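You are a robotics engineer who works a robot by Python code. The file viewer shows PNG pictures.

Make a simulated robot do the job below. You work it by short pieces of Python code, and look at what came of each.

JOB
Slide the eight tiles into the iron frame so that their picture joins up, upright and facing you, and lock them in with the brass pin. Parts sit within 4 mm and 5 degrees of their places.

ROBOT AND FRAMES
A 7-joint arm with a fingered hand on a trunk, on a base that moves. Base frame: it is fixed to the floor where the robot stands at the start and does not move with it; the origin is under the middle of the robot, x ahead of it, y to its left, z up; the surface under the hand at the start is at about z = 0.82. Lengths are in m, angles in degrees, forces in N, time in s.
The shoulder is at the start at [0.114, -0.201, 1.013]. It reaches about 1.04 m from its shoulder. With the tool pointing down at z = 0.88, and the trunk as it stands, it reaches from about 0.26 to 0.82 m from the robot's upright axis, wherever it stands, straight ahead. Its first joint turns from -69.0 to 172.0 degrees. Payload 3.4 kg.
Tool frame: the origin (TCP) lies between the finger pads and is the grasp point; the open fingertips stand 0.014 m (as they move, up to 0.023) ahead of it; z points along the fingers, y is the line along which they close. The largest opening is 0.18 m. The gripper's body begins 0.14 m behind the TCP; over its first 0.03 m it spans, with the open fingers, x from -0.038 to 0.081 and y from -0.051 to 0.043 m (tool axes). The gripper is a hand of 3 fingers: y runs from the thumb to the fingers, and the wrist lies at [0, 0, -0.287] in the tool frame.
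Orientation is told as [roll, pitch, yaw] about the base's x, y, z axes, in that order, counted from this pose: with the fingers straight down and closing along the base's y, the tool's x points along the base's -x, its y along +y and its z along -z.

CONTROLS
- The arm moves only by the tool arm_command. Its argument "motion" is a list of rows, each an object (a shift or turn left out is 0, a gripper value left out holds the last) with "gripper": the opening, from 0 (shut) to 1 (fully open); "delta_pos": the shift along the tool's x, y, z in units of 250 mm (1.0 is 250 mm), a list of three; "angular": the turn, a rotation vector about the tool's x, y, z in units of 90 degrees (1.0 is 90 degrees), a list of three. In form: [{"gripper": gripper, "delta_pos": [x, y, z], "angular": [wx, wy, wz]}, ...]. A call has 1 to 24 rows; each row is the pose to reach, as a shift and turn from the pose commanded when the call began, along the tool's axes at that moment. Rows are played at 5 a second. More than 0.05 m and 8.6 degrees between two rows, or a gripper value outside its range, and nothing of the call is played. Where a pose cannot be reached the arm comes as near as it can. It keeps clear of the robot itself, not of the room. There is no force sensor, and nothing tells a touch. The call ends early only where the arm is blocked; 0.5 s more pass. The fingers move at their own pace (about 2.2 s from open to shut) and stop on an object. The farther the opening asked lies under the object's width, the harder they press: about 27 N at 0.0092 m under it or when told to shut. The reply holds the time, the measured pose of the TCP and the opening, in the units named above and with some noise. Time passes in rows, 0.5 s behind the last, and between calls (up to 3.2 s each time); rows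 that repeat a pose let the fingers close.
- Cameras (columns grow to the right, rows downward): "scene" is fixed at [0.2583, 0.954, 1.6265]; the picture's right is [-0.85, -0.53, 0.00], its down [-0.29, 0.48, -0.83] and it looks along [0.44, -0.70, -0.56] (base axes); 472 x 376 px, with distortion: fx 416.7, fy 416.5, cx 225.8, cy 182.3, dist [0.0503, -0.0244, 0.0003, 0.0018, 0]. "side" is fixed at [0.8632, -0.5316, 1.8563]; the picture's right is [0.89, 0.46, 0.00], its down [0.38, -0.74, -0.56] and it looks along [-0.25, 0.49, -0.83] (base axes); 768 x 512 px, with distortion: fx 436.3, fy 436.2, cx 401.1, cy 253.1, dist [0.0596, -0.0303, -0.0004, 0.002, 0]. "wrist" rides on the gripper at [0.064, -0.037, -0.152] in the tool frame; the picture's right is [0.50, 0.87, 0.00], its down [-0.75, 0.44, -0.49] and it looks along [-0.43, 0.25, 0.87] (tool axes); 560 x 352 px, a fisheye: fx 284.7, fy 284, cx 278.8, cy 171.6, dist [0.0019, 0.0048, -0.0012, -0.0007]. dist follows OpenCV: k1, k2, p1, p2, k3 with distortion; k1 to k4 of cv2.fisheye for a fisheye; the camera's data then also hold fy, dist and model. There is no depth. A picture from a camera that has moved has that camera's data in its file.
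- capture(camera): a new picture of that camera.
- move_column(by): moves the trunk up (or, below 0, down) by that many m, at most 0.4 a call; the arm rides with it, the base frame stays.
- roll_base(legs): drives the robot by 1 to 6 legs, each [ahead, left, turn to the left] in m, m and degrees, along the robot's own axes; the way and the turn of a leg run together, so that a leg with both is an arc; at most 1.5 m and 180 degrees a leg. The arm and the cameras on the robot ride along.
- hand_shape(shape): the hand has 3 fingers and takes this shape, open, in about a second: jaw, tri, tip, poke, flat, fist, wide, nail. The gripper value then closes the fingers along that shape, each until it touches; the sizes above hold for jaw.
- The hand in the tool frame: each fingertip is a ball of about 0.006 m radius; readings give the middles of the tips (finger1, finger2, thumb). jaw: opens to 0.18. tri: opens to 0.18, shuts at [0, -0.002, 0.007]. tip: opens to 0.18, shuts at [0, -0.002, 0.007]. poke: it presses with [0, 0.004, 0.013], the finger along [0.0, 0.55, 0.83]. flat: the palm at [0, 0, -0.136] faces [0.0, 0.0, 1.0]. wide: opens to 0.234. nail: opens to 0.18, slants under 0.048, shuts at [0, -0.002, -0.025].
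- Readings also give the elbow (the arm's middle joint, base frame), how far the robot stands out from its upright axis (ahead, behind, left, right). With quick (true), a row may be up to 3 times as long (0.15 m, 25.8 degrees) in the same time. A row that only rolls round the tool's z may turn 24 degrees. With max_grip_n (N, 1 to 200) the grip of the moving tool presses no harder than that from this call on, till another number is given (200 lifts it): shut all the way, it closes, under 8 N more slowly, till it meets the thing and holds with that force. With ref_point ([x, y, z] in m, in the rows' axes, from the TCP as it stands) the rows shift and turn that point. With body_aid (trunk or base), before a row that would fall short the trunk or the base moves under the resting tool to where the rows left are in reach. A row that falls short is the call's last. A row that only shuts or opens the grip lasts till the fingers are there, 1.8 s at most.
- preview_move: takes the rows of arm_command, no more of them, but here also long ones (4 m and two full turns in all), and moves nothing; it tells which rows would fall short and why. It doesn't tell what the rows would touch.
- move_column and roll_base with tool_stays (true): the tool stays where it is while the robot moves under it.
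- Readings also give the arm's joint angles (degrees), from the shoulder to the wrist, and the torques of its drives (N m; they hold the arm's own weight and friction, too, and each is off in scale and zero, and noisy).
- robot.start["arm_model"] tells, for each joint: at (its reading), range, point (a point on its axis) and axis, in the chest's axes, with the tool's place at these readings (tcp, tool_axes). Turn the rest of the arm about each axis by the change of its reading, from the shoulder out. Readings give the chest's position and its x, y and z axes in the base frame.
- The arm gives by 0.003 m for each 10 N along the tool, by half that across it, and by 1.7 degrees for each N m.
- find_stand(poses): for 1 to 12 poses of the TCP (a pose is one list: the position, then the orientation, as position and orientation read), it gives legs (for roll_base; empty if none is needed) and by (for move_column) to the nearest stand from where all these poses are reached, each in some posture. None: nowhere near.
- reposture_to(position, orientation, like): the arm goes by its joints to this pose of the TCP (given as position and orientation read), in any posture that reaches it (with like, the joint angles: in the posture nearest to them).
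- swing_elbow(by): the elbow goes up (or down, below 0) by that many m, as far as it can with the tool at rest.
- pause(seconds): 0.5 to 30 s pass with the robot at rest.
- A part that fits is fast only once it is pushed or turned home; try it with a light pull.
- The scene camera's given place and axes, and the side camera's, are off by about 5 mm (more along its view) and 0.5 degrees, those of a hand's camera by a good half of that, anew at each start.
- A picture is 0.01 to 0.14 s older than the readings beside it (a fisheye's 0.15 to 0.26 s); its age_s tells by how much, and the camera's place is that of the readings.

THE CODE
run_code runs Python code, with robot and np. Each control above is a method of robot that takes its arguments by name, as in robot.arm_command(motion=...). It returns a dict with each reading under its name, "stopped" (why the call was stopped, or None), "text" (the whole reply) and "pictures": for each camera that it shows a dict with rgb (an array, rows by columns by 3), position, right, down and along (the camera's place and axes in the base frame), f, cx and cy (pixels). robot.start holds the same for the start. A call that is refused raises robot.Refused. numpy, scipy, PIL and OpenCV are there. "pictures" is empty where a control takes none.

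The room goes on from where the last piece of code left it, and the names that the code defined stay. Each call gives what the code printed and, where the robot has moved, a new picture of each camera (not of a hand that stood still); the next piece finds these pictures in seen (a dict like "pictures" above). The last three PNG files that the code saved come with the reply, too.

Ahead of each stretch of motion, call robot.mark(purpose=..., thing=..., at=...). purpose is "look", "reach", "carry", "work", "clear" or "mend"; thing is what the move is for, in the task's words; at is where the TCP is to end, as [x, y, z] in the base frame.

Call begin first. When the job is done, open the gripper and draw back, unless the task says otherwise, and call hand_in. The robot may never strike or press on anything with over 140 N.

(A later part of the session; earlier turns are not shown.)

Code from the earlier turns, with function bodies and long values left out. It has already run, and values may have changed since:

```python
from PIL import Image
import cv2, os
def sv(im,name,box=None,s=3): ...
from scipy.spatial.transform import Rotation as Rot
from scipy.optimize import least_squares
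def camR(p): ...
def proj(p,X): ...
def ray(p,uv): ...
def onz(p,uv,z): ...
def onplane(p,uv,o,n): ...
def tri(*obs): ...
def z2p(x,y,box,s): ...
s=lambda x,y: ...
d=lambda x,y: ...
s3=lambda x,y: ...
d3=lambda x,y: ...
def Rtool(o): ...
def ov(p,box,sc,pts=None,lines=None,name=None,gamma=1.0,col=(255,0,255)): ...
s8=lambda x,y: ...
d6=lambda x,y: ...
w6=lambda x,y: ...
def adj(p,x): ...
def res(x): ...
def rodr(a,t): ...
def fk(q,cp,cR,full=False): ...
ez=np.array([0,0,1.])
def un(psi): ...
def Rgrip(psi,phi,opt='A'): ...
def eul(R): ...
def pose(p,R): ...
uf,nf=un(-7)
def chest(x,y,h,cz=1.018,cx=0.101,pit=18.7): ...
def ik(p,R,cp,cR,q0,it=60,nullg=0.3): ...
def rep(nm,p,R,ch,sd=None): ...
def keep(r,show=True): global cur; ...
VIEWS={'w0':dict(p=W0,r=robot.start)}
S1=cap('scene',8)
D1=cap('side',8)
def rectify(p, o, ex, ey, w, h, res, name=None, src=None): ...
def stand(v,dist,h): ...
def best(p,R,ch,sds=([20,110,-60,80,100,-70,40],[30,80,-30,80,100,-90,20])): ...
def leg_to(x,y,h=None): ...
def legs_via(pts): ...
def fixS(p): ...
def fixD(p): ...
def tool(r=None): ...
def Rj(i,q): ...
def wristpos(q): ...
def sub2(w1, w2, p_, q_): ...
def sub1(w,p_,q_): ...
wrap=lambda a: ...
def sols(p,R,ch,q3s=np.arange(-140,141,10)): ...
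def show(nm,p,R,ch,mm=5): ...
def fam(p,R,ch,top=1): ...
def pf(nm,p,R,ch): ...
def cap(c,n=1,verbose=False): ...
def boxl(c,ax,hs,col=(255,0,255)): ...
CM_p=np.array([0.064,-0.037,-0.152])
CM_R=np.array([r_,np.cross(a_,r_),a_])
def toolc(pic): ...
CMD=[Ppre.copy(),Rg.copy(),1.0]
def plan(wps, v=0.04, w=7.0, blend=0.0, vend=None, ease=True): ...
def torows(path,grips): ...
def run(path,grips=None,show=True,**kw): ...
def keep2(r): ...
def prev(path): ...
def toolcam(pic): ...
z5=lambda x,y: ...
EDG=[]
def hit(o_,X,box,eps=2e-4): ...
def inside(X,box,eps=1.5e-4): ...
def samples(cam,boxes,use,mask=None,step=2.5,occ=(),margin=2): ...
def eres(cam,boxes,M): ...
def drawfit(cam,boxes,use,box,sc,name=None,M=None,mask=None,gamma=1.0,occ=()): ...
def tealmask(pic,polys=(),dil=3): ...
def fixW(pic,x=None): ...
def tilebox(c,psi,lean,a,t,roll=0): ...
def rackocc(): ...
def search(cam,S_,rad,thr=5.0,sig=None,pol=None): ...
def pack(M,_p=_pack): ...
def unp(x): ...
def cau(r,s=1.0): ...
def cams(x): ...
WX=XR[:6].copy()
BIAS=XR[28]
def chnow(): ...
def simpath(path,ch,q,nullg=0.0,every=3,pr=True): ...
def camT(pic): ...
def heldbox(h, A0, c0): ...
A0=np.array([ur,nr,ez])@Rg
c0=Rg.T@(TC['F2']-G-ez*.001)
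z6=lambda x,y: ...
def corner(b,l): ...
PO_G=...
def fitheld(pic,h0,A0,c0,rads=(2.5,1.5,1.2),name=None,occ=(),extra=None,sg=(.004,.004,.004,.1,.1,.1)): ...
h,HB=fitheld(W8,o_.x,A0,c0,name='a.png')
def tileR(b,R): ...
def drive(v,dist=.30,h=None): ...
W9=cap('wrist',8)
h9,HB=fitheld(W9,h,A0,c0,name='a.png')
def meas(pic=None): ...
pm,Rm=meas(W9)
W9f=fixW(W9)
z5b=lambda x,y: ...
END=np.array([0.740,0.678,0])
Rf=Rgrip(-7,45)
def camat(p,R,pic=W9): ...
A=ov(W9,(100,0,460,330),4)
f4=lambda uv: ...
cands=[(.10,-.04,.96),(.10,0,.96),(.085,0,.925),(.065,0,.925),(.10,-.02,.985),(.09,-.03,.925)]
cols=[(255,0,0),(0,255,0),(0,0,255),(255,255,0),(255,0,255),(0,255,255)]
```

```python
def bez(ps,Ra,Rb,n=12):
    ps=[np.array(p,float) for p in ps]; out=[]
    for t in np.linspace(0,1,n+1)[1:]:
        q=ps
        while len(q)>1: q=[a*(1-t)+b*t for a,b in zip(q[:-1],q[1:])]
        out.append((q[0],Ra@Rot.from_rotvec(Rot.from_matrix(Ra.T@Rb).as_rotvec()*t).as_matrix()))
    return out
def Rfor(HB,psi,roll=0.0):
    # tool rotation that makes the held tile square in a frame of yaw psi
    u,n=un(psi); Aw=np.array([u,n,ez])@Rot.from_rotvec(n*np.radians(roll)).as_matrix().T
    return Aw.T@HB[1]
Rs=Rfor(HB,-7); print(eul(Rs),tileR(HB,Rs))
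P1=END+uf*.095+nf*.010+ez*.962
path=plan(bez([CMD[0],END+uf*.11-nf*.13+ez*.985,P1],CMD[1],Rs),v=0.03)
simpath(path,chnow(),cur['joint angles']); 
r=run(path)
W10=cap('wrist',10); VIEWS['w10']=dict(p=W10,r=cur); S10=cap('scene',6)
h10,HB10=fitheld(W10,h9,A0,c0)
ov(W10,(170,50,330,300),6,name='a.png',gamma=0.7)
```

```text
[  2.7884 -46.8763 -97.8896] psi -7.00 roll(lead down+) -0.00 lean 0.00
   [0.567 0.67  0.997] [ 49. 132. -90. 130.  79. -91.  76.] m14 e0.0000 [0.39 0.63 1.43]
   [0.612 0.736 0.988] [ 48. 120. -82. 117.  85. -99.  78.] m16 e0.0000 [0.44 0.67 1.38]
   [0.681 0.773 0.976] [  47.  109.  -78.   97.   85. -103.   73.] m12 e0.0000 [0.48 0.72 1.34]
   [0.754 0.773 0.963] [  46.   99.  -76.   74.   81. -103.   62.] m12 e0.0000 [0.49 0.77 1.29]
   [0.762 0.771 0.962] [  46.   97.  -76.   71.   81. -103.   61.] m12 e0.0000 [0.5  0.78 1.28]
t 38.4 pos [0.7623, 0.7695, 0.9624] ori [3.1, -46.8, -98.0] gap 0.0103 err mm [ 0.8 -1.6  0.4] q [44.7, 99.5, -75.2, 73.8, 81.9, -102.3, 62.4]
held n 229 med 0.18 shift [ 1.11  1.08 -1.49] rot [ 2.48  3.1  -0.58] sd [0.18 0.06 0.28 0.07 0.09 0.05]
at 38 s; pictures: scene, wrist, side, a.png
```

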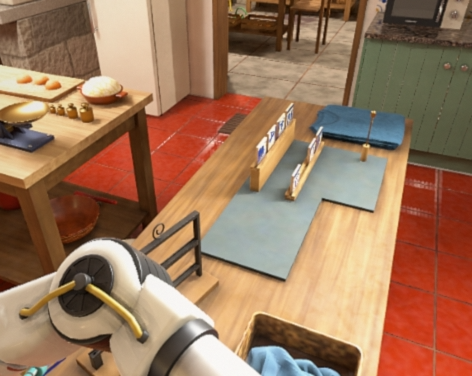

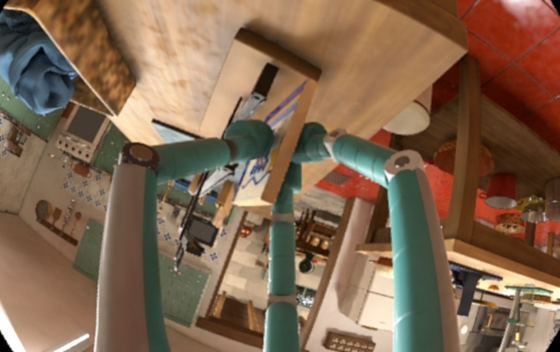

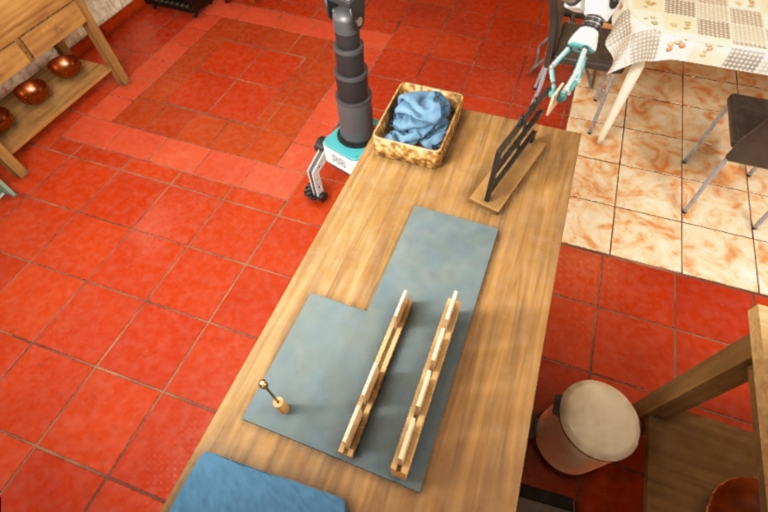

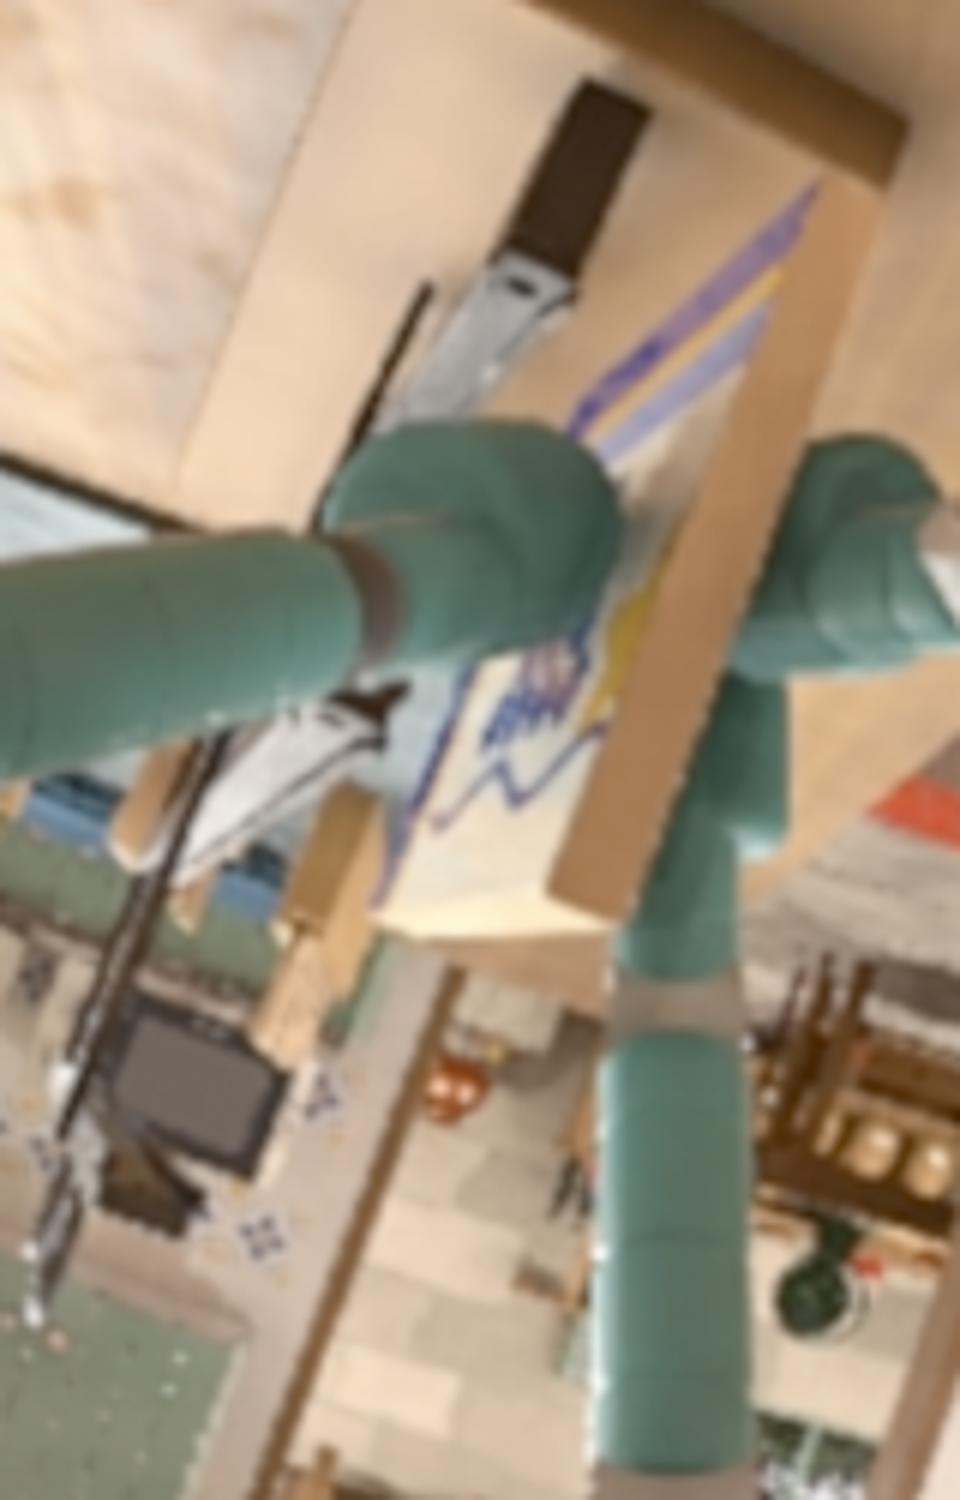

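```python
a=ov(W10,(235,55,290,125),14,gamma=0.7); b=ov(W10,(190,145,245,215),14,gamma=0.7)
Image.fromarray(np.hstack([a,b])).save('a.png')
a=drawfit(camT(W9),[HB],[0],(222,70,326,215),7); b=drawfit(camT(W10),[HB],[0],(222,70,326,215),7)
Image.fromarray(np.hstack([a,b])).save('b.png')
ov(W10,(160,200,230,285),14,gamma=0.7,name='c.png')
```

```text
at 38 s; pictures: a.png, b.png, c.png
```

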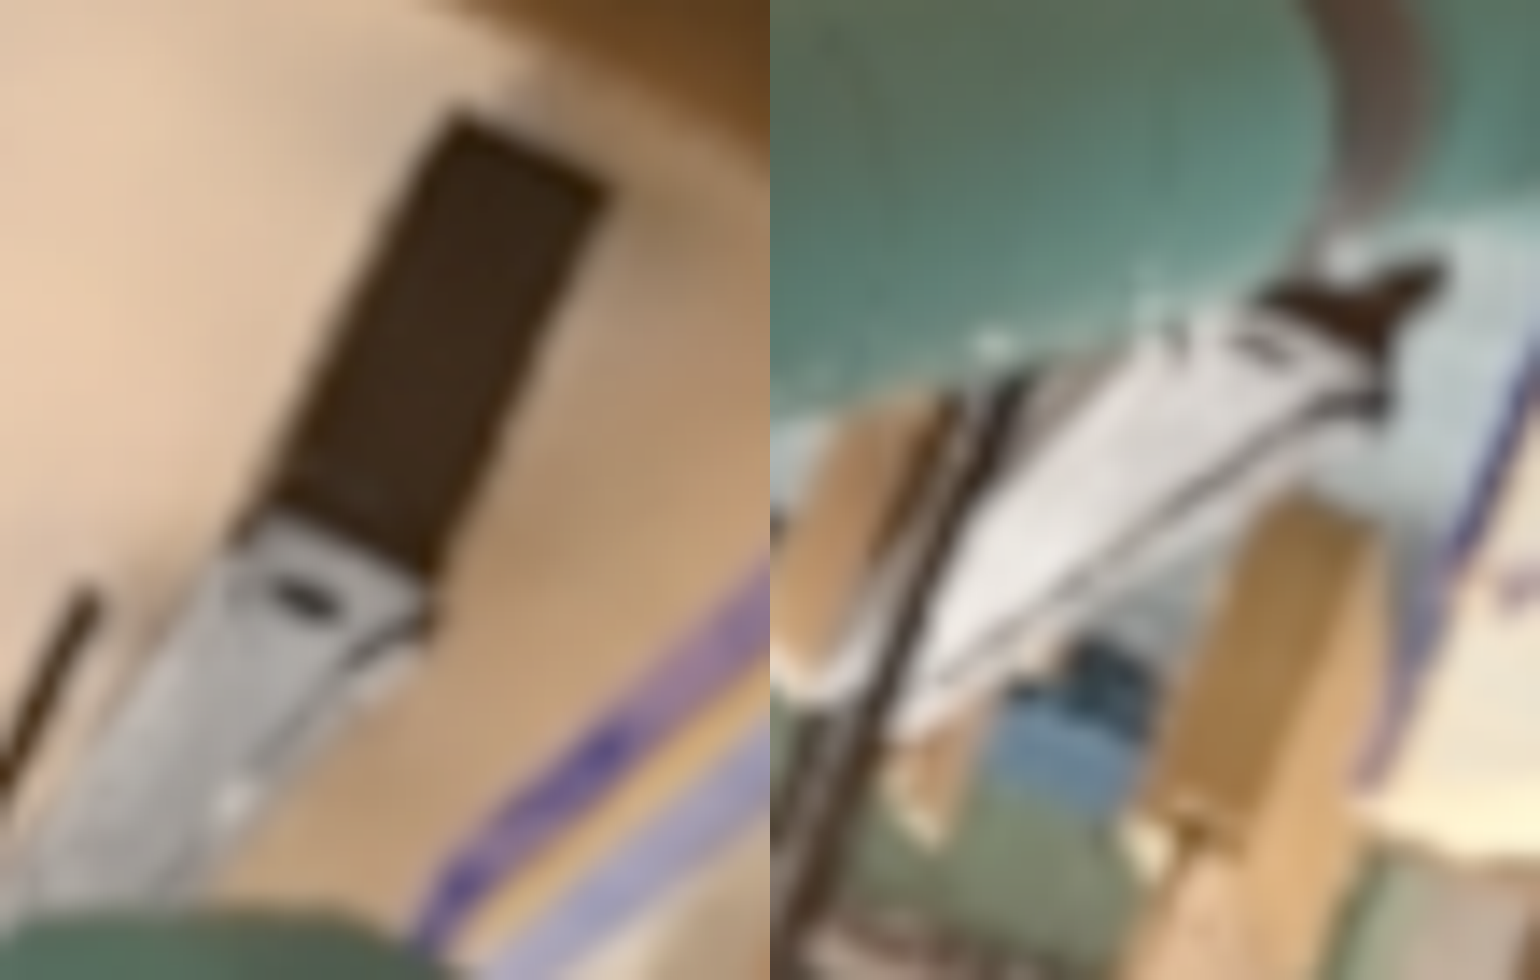

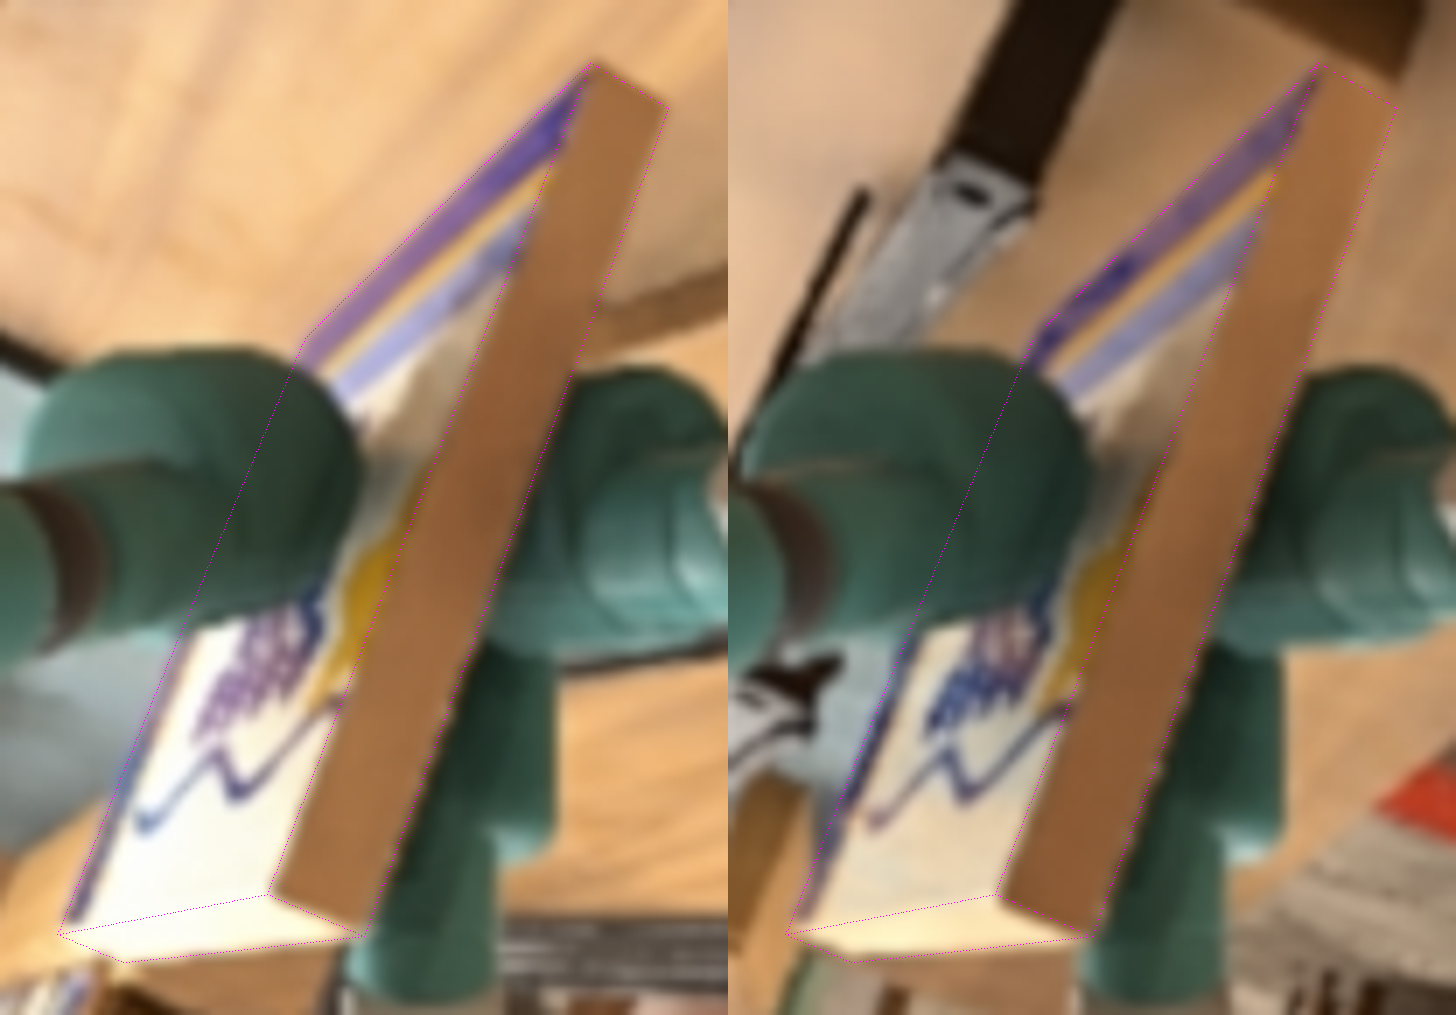

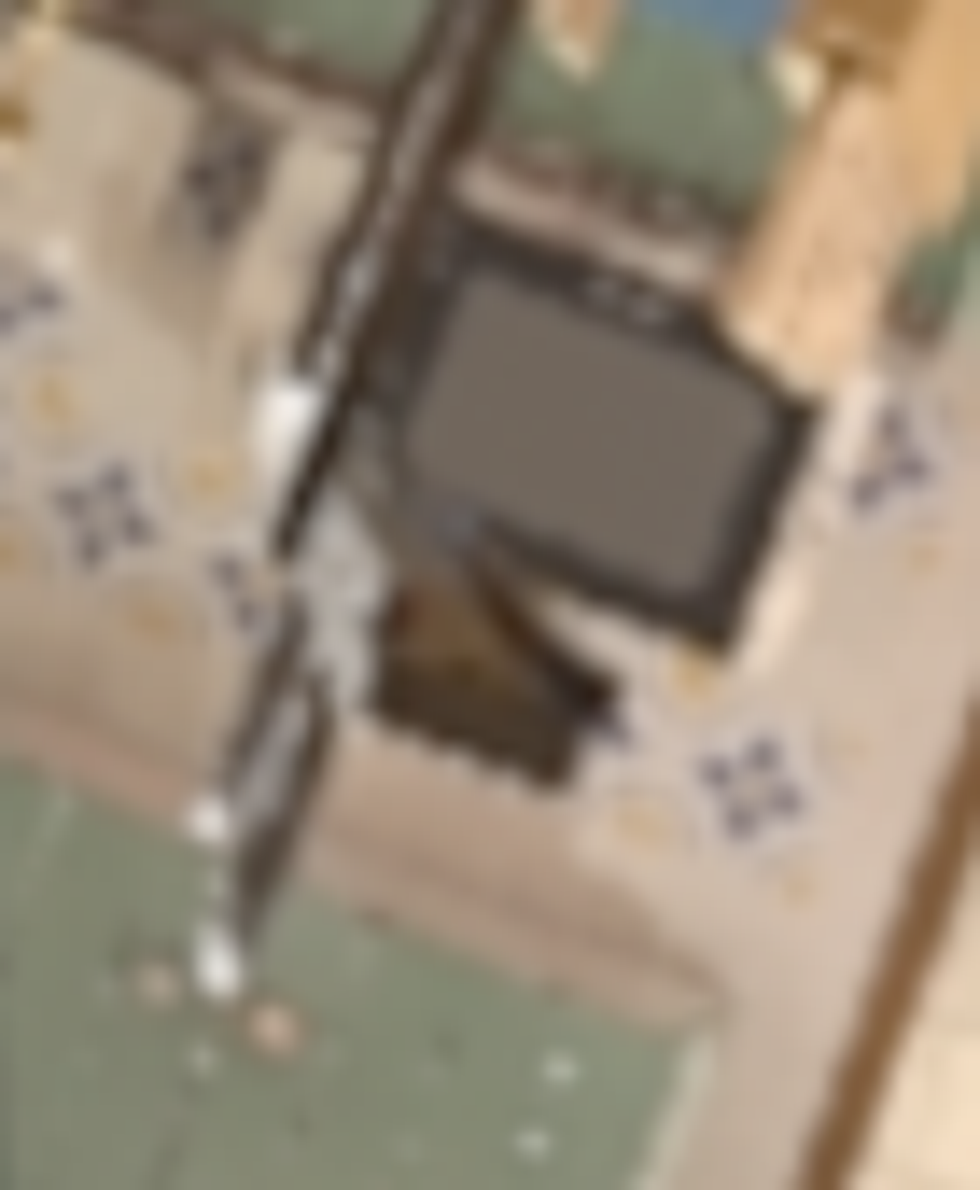

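```python
W10f=fixW(W10); W9f=fixW(W9)
za=lambda x,y:z2p(x,y,(235,55),14); zb=lambda x,y:z2p(x-770,y,(190,145),14); zc=lambda x,y:z2p(x,y,(160,200),14); z9=lambda x,y:z2p(x,y,(330,80),6)
print('foot front',tri((W10f,za(455,108)),(W9f,z9(818,143))),'back',tri((W10f,za(618,188)),(W9f,z9(845,188))))
print('hole',tri((W10f,za(305,598)),(W9f,z9(790,348))))
print('mid lip low back',tri((W10f,zb(1445,262)),(W9f,z9(806,745))),'mid lip top back',tri((W10f,zb(1388,412)),(W9f,z9(797,815))))
Fa=np.array([uf,nf,ez])
for nm,uv in dict(f1=za(455,108),f2=za(618,188),w1=za(272,512),w2=za(418,590),m1=zb(1255,310),m2=zb(1385,372),ml=zb(1445,262),mu=zb(1388,412),t1=zc(372,712),t2=zc(560,792),tl=zc(618,685)).items():
    print(nm,np.round((onplane(W10f,uv,END,uf)[0]-END)@Fa.T*1000,1))
```

```text
foot front (array([0.7294, 0.6807, 0.844 ]), [0.39, 0.37]) back (array([0.743 , 0.6792, 0.8437]), [0.27, 0.25])
hole (array([0.7348, 0.6732, 0.8836]), [0.33, 0.32])
mid lip low back (array([0.7436, 0.6794, 0.9548]), [1.0, 0.96]) mid lip top back (array([0.744 , 0.6794, 0.9658]), [0.44, 0.43])
f1 [ -0.  -10.6 843.5]
f2 [  0.    3.1 842.9]
w1 [  0.   -9.8 881.9]
w2 [  0.    2.  882.1]
m1 [  0.   -6.2 963.3]
m2 [  0.    3.  963.5]
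ml [  0.    3.9 955.2]
mu [ -0.    4.2 965.8]
t1 [   0.    -9.8 1044.1]
t2 [  -0.     2.8 1044.5]
tl [   0.     3.8 1037. ]
at 38 s; pictures: none, as the robot has not moved
```

```python
FN=['ox','oy','psi','z0','P','tw','hl','wo','tl','L','zb','hb','leg','ub','wb','tb','post','bu0','bu1','bw','hld']
F0=dict(ox=.7363,oy=.680,psi=-6.8,z0=.883,P=.0795,tw=.003,hl=.004,wo=.0138,tl=.002,L=.325,zb=.843,hb=.014,leg=.016,ub=-.106,wb=.012,tb=.003,post=.008,bu0=.011,bu1=-.335,bw=.048,hld=.004)
Fs=dict(ox=.003,oy=.003,psi=1,z0=.003,P=.002,tw=.001,hl=.0015,wo=.001,tl=.0003,L=.005,zb=.003,hb=.003,leg=.002,ub=.005,wb=.002,tb=.001,post=.003,bu0=.003,bu1=.006,bw=.003,hld=.0015)
def fbox(F,u0,u1,n0,n1,z0,z1):
    u,n=un(F['psi']); A=np.array([u,n,ez])
    return (np.array([F['ox'],F['oy'],0])+np.array([u0+u1,n0+n1,z0+z1])/2@A,A,np.abs(np.array([u1-u0,n1-n0,z1-z0]))/2)
def fmodel(F):
    g=lambda *a:fbox(F,*a); w=F['wo']/2; L=F['L']; z0=F['z0']; P_=F['P']; tw=F['tw']; hl=F['hl']; hd=F['hld']; tl=F['tl']; B=[]
    for k in range(3): B.append(g(-L,0,-w,w,z0+k*P_-tw,z0+k*P_))          #0-2 webs
    for s_ in(-1,1):                                                      #3-10 lips
        a,b=s_*w,s_*(w-tl)
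        B+=[g(-L,0,a,b,z0,z0+hl),g(-L,0,a,b,z0+P_-tw-hd,z0+P_-tw),g(-L,0,a,b,z0+P_,z0+P_+hl),g(-L,0,a,b,z0+2*P_-tw-hd,z0+2*P_-tw)]
    B.append(g(-F['leg'],0,-w,w,F['zb'],z0-tw))                            #11 leg
    B.append(g(F['ub']-F['wb']/2,F['ub']+F['wb']/2,-w-F['tb'],-w,F['zb'],z0+2*P_)) #12 brace
    B.append(g(-L,-L+F['post'],-w,w,F['zb'],z0+2*P_))                      #13 post
    B.append(g(F['bu1'],F['bu0'],-F['bw'],F['bw'],F['zb']-F['hb'],F['zb'])) #14 board
    return B
def fsamples(cam,B,mask,occ=(),step=2.5,use=None):
    # silhouette edges of the iron (no other iron right outside) and the board's edges
    S_=samples(cam,B,range(15) if use is None else use,mask,step=step,occ=occ,margin=1.5); 
    if not S_: return S_
    uv=np.array([x[3] for x in S_]); nn=np.array([x[4] for x in S_]); ok=np.ones(len(S_),bool); bi=np.array([x[0] for x in S_])
    for dd in(0.4,1.2,2.2):
        X=cam['position']+ray(cam,uv+nn*dd)*3
        for b in B[:14]: ok&=~(hit(cam['position'],X,b,0)&((bi!=14)|True))
    for dd in(-1.5,):
        X=cam['position']+ray(cam,uv+nn*dd)*3
        for b in B[:14]: ok&=~(hit(cam['position'],X,b,0)&(bi==14))
    return [x for x,k in zip(S_,ok) if k and (x[5] or x[0]==14)]
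def heldmask(pic,HBx):
    m=tealmask(pic,PO_G,3).astype(np.uint8)
    cs=np.array([corner(HBx,(a,b,c)) for a in(-1,1) for b in(-1,1) for c in(-1,1)])
    hull=cv2.convexHull(np.round(proj(camT(pic),cs)).astype(np.int32)); t=np.zeros_like(m); cv2.fillPoly(t,[hull],1)
    return (m|cv2.dilate(t,np.ones((7,7),np.uint8)))>0
VIEWS['w9']['mask']=heldmask(W9,HB); VIEWS['w10']['mask']=heldmask(W10,HB10)
FV=['w2','w3','w9','w10']
def fcams(x):
    n=len(FN); C=[(k,adj(fixW(VIEWS[k]['p']),x[n+6*i:n+6*i+6]),VIEWS[k]['mask']) for i,k in enumerate(FV)]
    i=len(FV); return C+[('S',adj(fixS(S1),x[n+6*i:n+6*i+6]),None),('D',adj(fixD(D1),x[n+6*i+6:n+6*i+12]),None)]
def ffit(F0,rads=(3,2.5,2,1.5,1.5),x=None):
    mu=np.r_[[F0[k] for k in FN],np.zeros(6*len(FV)+12)]; sg=np.r_[[Fs[k] for k in FN],np.tile([.0007]*3+[.0017]*3,len(FV)),np.tile([.003]*3+[.003]*3,2)]
    x=mu.copy() if x is None else x
    for rad in rads:
        B=fmodel(dict(zip(FN,x))); Ms=[pack(search(c,fsamples(c,B,m),rad,6)) for k,c,m in fcams(x)]
        def rs(x):
            B=fmodel(dict(zip(FN,x))); return np.concatenate([0.6*cau((eres(c,B,M)+BIAS*M['c'])*M['w']/0.35) for (k,c,m),M in zip(fcams(x),Ms)]+[(x-mu)/sg])
        o_=least_squares(rs,x,x_scale=sg,max_nfev=10); x=o_.x; B=fmodel(dict(zip(FN,x)))
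        print(rad,[(len(M['b']),round(float(np.median(np.abs(eres(c,B,M)+BIAS*M['c']))),2)) for (k,c,m),M in zip(fcams(x),Ms)])
    sd=np.sqrt(np.diag(np.linalg.inv(o_.jac.T@o_.jac)))
    print({k:(round(float(v),4),round(float(s_),4)) for k,v,s_ in zip(FN,x,sd)}); print(x[len(FN):].reshape(-1,6)*1000)
    return x,Ms
xf,Ms=ffit(F0); FR=dict(zip(FN,xf)); C=fcams(xf); B=fmodel(FR)
drawfit(C[3][1],B,range(15),(160,20,330,280),5,'a.png',Ms[3],C[3][2],0.7)
drawfit(C[2][1],B,range(15),(240,55,500,320),5,'b.png',Ms[2],C[2][2],0.7)
drawfit(C[4][1],B,range(15),(60,195,240,376),7,'c.png',Ms[4])
```

```text
3 [(177, 0.13), (315, 0.11), (441, 0.2), (243, 0.36), (568, 0.09), (239, 0.16)]
2.5 [(176, 0.13), (302, 0.09), (493, 0.18), (247, 0.46), (534, 0.08), (205, 0.13)]
2 [(174, 0.12), (301, 0.1), (482, 0.17), (245, 0.44), (534, 0.08), (206, 0.13)]
1.5 [(173, 0.12), (301, 0.1), (476, 0.17), (239, 0.43), (533, 0.08), (204, 0.13)]
1.5 [(173, 0.12), (301, 0.1), (476, 0.17), (240, 0.42), (533, 0.08), (205, 0.13)]
{'ox': (0.7365, 0.0005), 'oy': (0.6806, 0.0006), 'psi': (-6.8174, 0.0576), 'z0': (0.8823, 0.0007), 'P': (0.0806, 0.0002), 'tw': (0.0037, 0.0003), 'hl': (0.0039, 0.0002), 'wo': (0.0153, 0.0002), 'tl': (0.0021, 0.0003), 'L': (0.3221, 0.0007), 'zb': (0.8412, 0.0007), 'hb': (0.0181, 0.0002), 'leg': (0.0173, 0.0003), 'ub': (-0.1057, 0.0003), 'wb': (0.0145, 0.0003), 'tb': (0.0039, 0.0003), 'post': (0.0093, 0.0007), 'bu0': (0.008, 0.0003), 'bu1': (-0.338, 0.0009), 'bw': (0.0485, 0.0002), 'hld': (0.0041, 0.0003)}
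[[-0.4611  0.1349 -0.0054  0.4076  1.9066  1.5064]
 [ 0.568  -0.4647  0.024  -1.6752 -1.298  -0.7165]
 [-0.1893  0.3378  0.967  -0.845  -1.6642 -0.033 ]
 [ 0.0666 -0.1954 -0.8154  1.0923  1.2468  0.7837]
 [ 0.9126  1.9068 -0.0744  1.0356  2.0703 -0.3359]
 [-0.7849  0.9624 -0.5551 -1.2539  0.885  -0.4167]]
at 38 s; pictures: a.png, b.png, c.png
```

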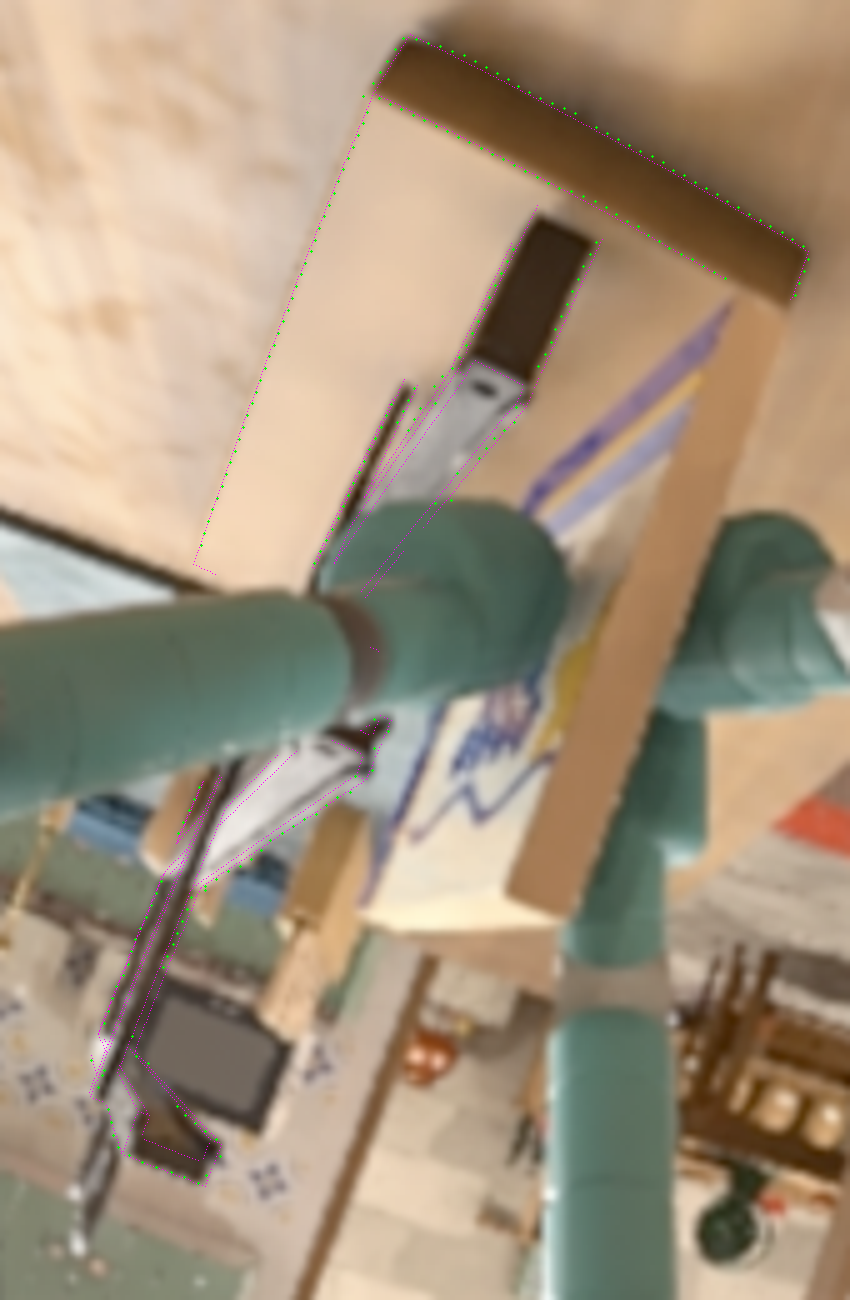

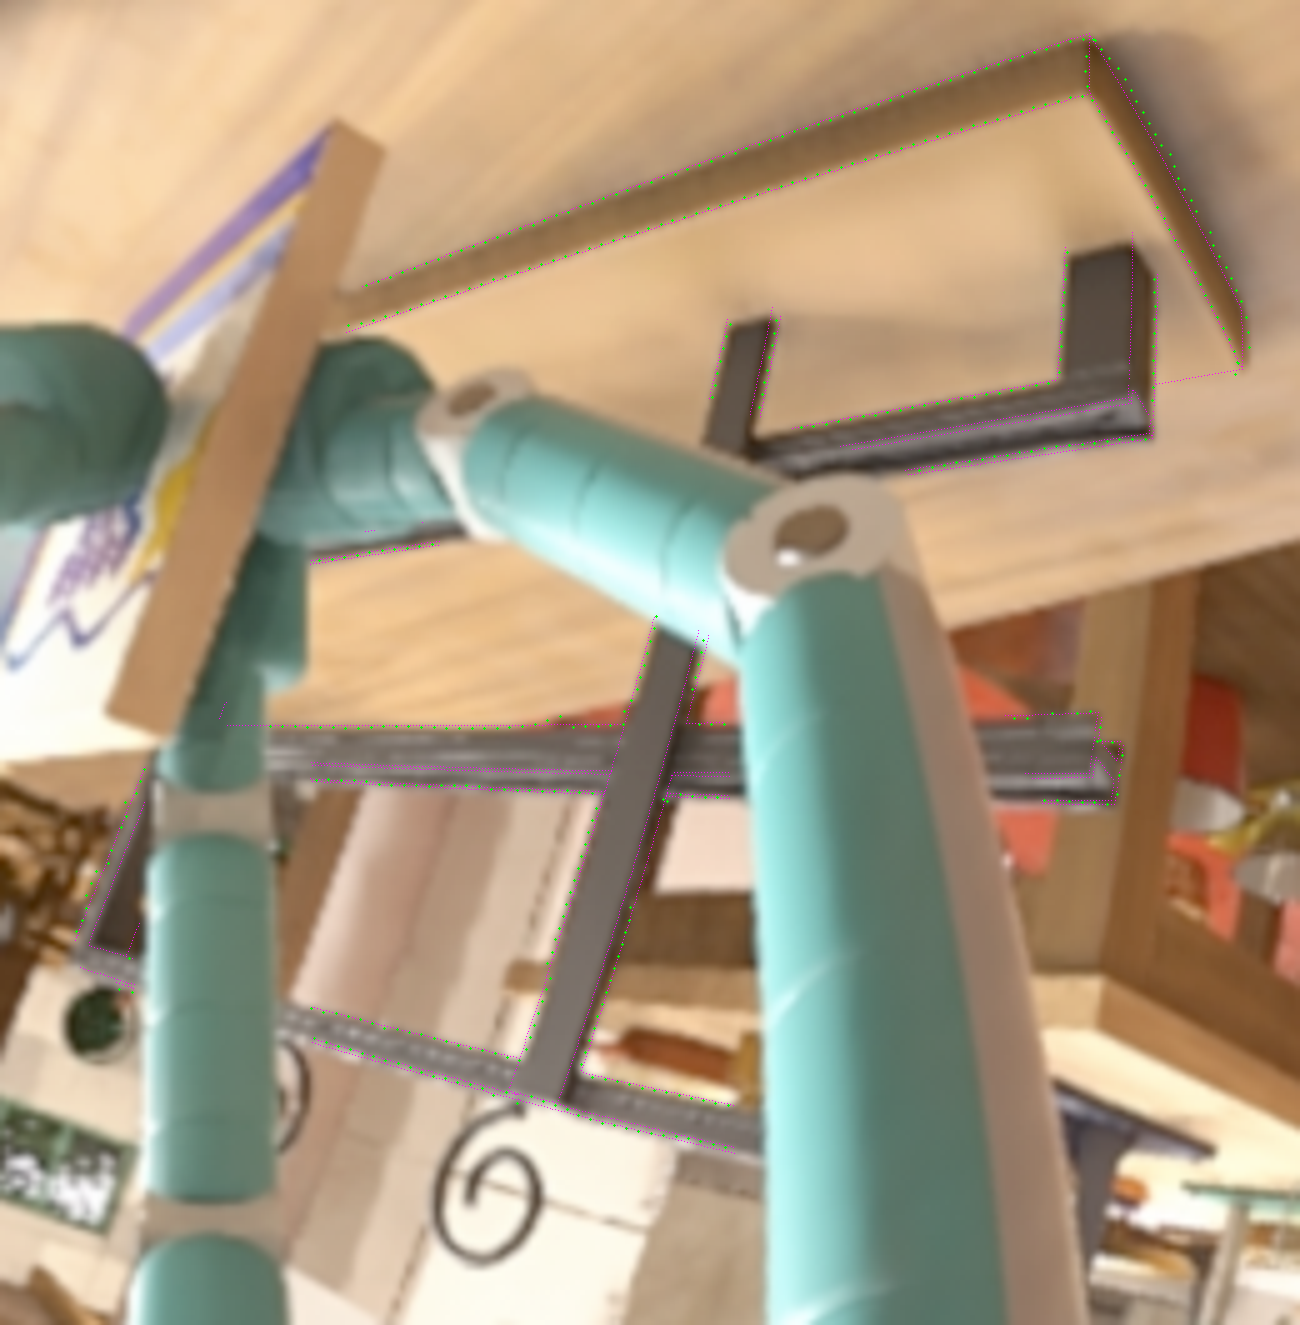

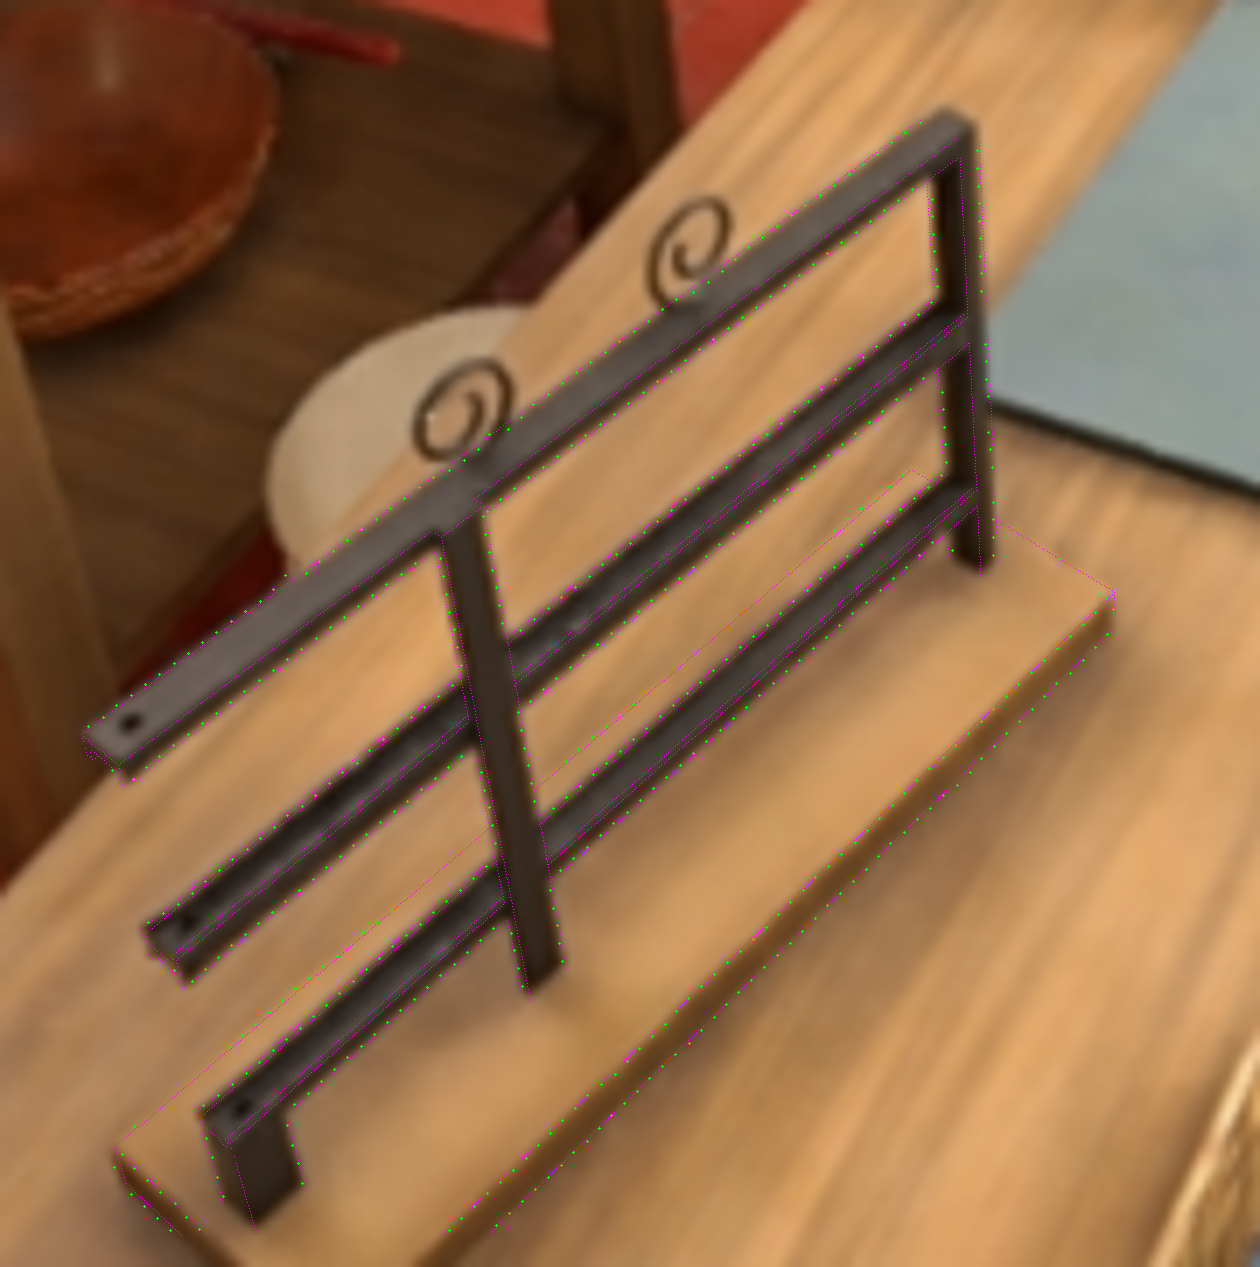

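```python
_fs=fsamples
def fsamples(cam,B,mask,occ=(),step=2.5,use=None,_f=_fs):
    S_=_f(cam,B,mask,occ,step,use)
    if cam['model']=='fisheye' and (cam['position']-B[0][0])@B[0][1][0]>B[0][2][0]+0.1:
        ex=[x for x in samples(cam,B,[0,1],mask,step=0.8,occ=occ,margin=2.5) if EDG[x[1]][0]==1 and x[2][0]>0 and x[2][2]>0]
        S_=S_+ex
    return S_
FN=FN+['bias']; F0.update(FR); F0['bias']=0.6; Fs['bias']=0.5
def ffit(F0,rads=(2,1.5,1.5),x=None):
    mu=np.r_[[F0[k] for k in FN],np.zeros(6*len(FV)+12)]; sg=np.r_[[Fs[k] for k in FN],np.tile([.0007]*3+[.0017]*3,len(FV)),np.tile([.003]*3+[.003]*3,2)]
    x=mu.copy() if x is None else x; ib=FN.index('bias')
    for rad in rads:
        B=fmodel(dict(zip(FN,x))); Ms=[pack(search(c,fsamples(c,B,m,step=2.5 if k in 'SD' else 1.5),rad,6)) for k,c,m in fcams(x)]
        def rs(x):
            B=fmodel(dict(zip(FN,x))); return np.concatenate([0.6*cau((eres(c,B,M)+x[ib]*M['c'])*M['w']/0.35) for (k,c,m),M in zip(fcams(x),Ms)]+[(x-mu)/sg])
        o_=least_squares(rs,x,x_scale=sg,max_nfev=10); x=o_.x; B=fmodel(dict(zip(FN,x)))
        print(rad,[(len(M['b']),round(float(np.median(np.abs(eres(c,B,M)+x[ib]*M['c']))),2)) for (k,c,m),M in zip(fcams(x),Ms)])
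    sd=np.sqrt(np.diag(np.linalg.inv(o_.jac.T@o_.jac)))
    print({k:(round(float(v),4),round(float(s_),4)) for k,v,s_ in zip(FN,x,sd)}); print(x[len(FN):].reshape(-1,6)*1000)
    return x,Ms
xf,Ms=ffit(F0,x=np.r_[xf[:len(FN)-1],0.6,xf[len(FN)-1:]]); FR=dict(zip(FN,xf)); C=fcams(xf); B=fmodel(FR)
a=drawfit(C[3][1],B,range(15),(235,55,290,125),14,None,Ms[3],C[3][2],0.7); b=drawfit(C[3][1],B,range(15),(190,145,245,215),14,None,Ms[3],C[3][2],0.7)
Image.fromarray(np.hstack([a,b])).save('a.png')
drawfit(C[2][1],B,range(15),(420,90,490,230),9,'b.png',Ms[2],C[2][2],0.6)
```

```text
2 [(294, 0.13), (495, 0.07), (797, 0.16), (428, 0.41), (534, 0.08), (205, 0.15)]
1.5 [(289, 0.13), (497, 0.07), (788, 0.15), (418, 0.42), (533, 0.08), (240, 0.16)]
1.5 [(289, 0.13), (498, 0.07), (787, 0.15), (419, 0.42), (533, 0.08), (239, 0.16)]
{'ox': (0.7366, 0.0005), 'oy': (0.6805, 0.0005), 'psi': (-6.8399, 0.0525), 'z0': (0.882, 0.0006), 'P': (0.0807, 0.0001), 'tw': (0.0036, 0.0002), 'hl': (0.0039, 0.0002), 'wo': (0.0147, 0.0002), 'tl': (0.0021, 0.0003), 'L': (0.322, 0.0006), 'zb': (0.8409, 0.0007), 'hb': (0.0177, 0.0002), 'leg': (0.0171, 0.0002), 'ub': (-0.1058, 0.0003), 'wb': (0.0137, 0.0003), 'tb': (0.0041, 0.0002), 'post': (0.0086, 0.0007), 'bu0': (0.0083, 0.0002), 'bu1': (-0.3382, 0.0008), 'bw': (0.0486, 0.0001), 'hld': (0.004, 0.0002), 'bias': (0.4421, 0.085)}
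[[-0.4392  0.0975 -0.0045  0.2611  1.9188  1.3682]
 [ 0.6408 -0.5483 -0.0674 -1.8839 -1.2869 -0.983 ]
 [-0.267   0.4143  0.9982 -0.5639 -1.7794  0.1499]
 [ 0.0869 -0.1339 -0.8564  1.7895  1.4143  1.0249]
 [ 0.6578  2.593  -0.3877  0.486   1.5431 -0.788 ]
 [-1.2084  0.6139 -0.3201 -1.2717  0.4321 -0.4337]]
at 38 s; pictures: a.png, b.png
```

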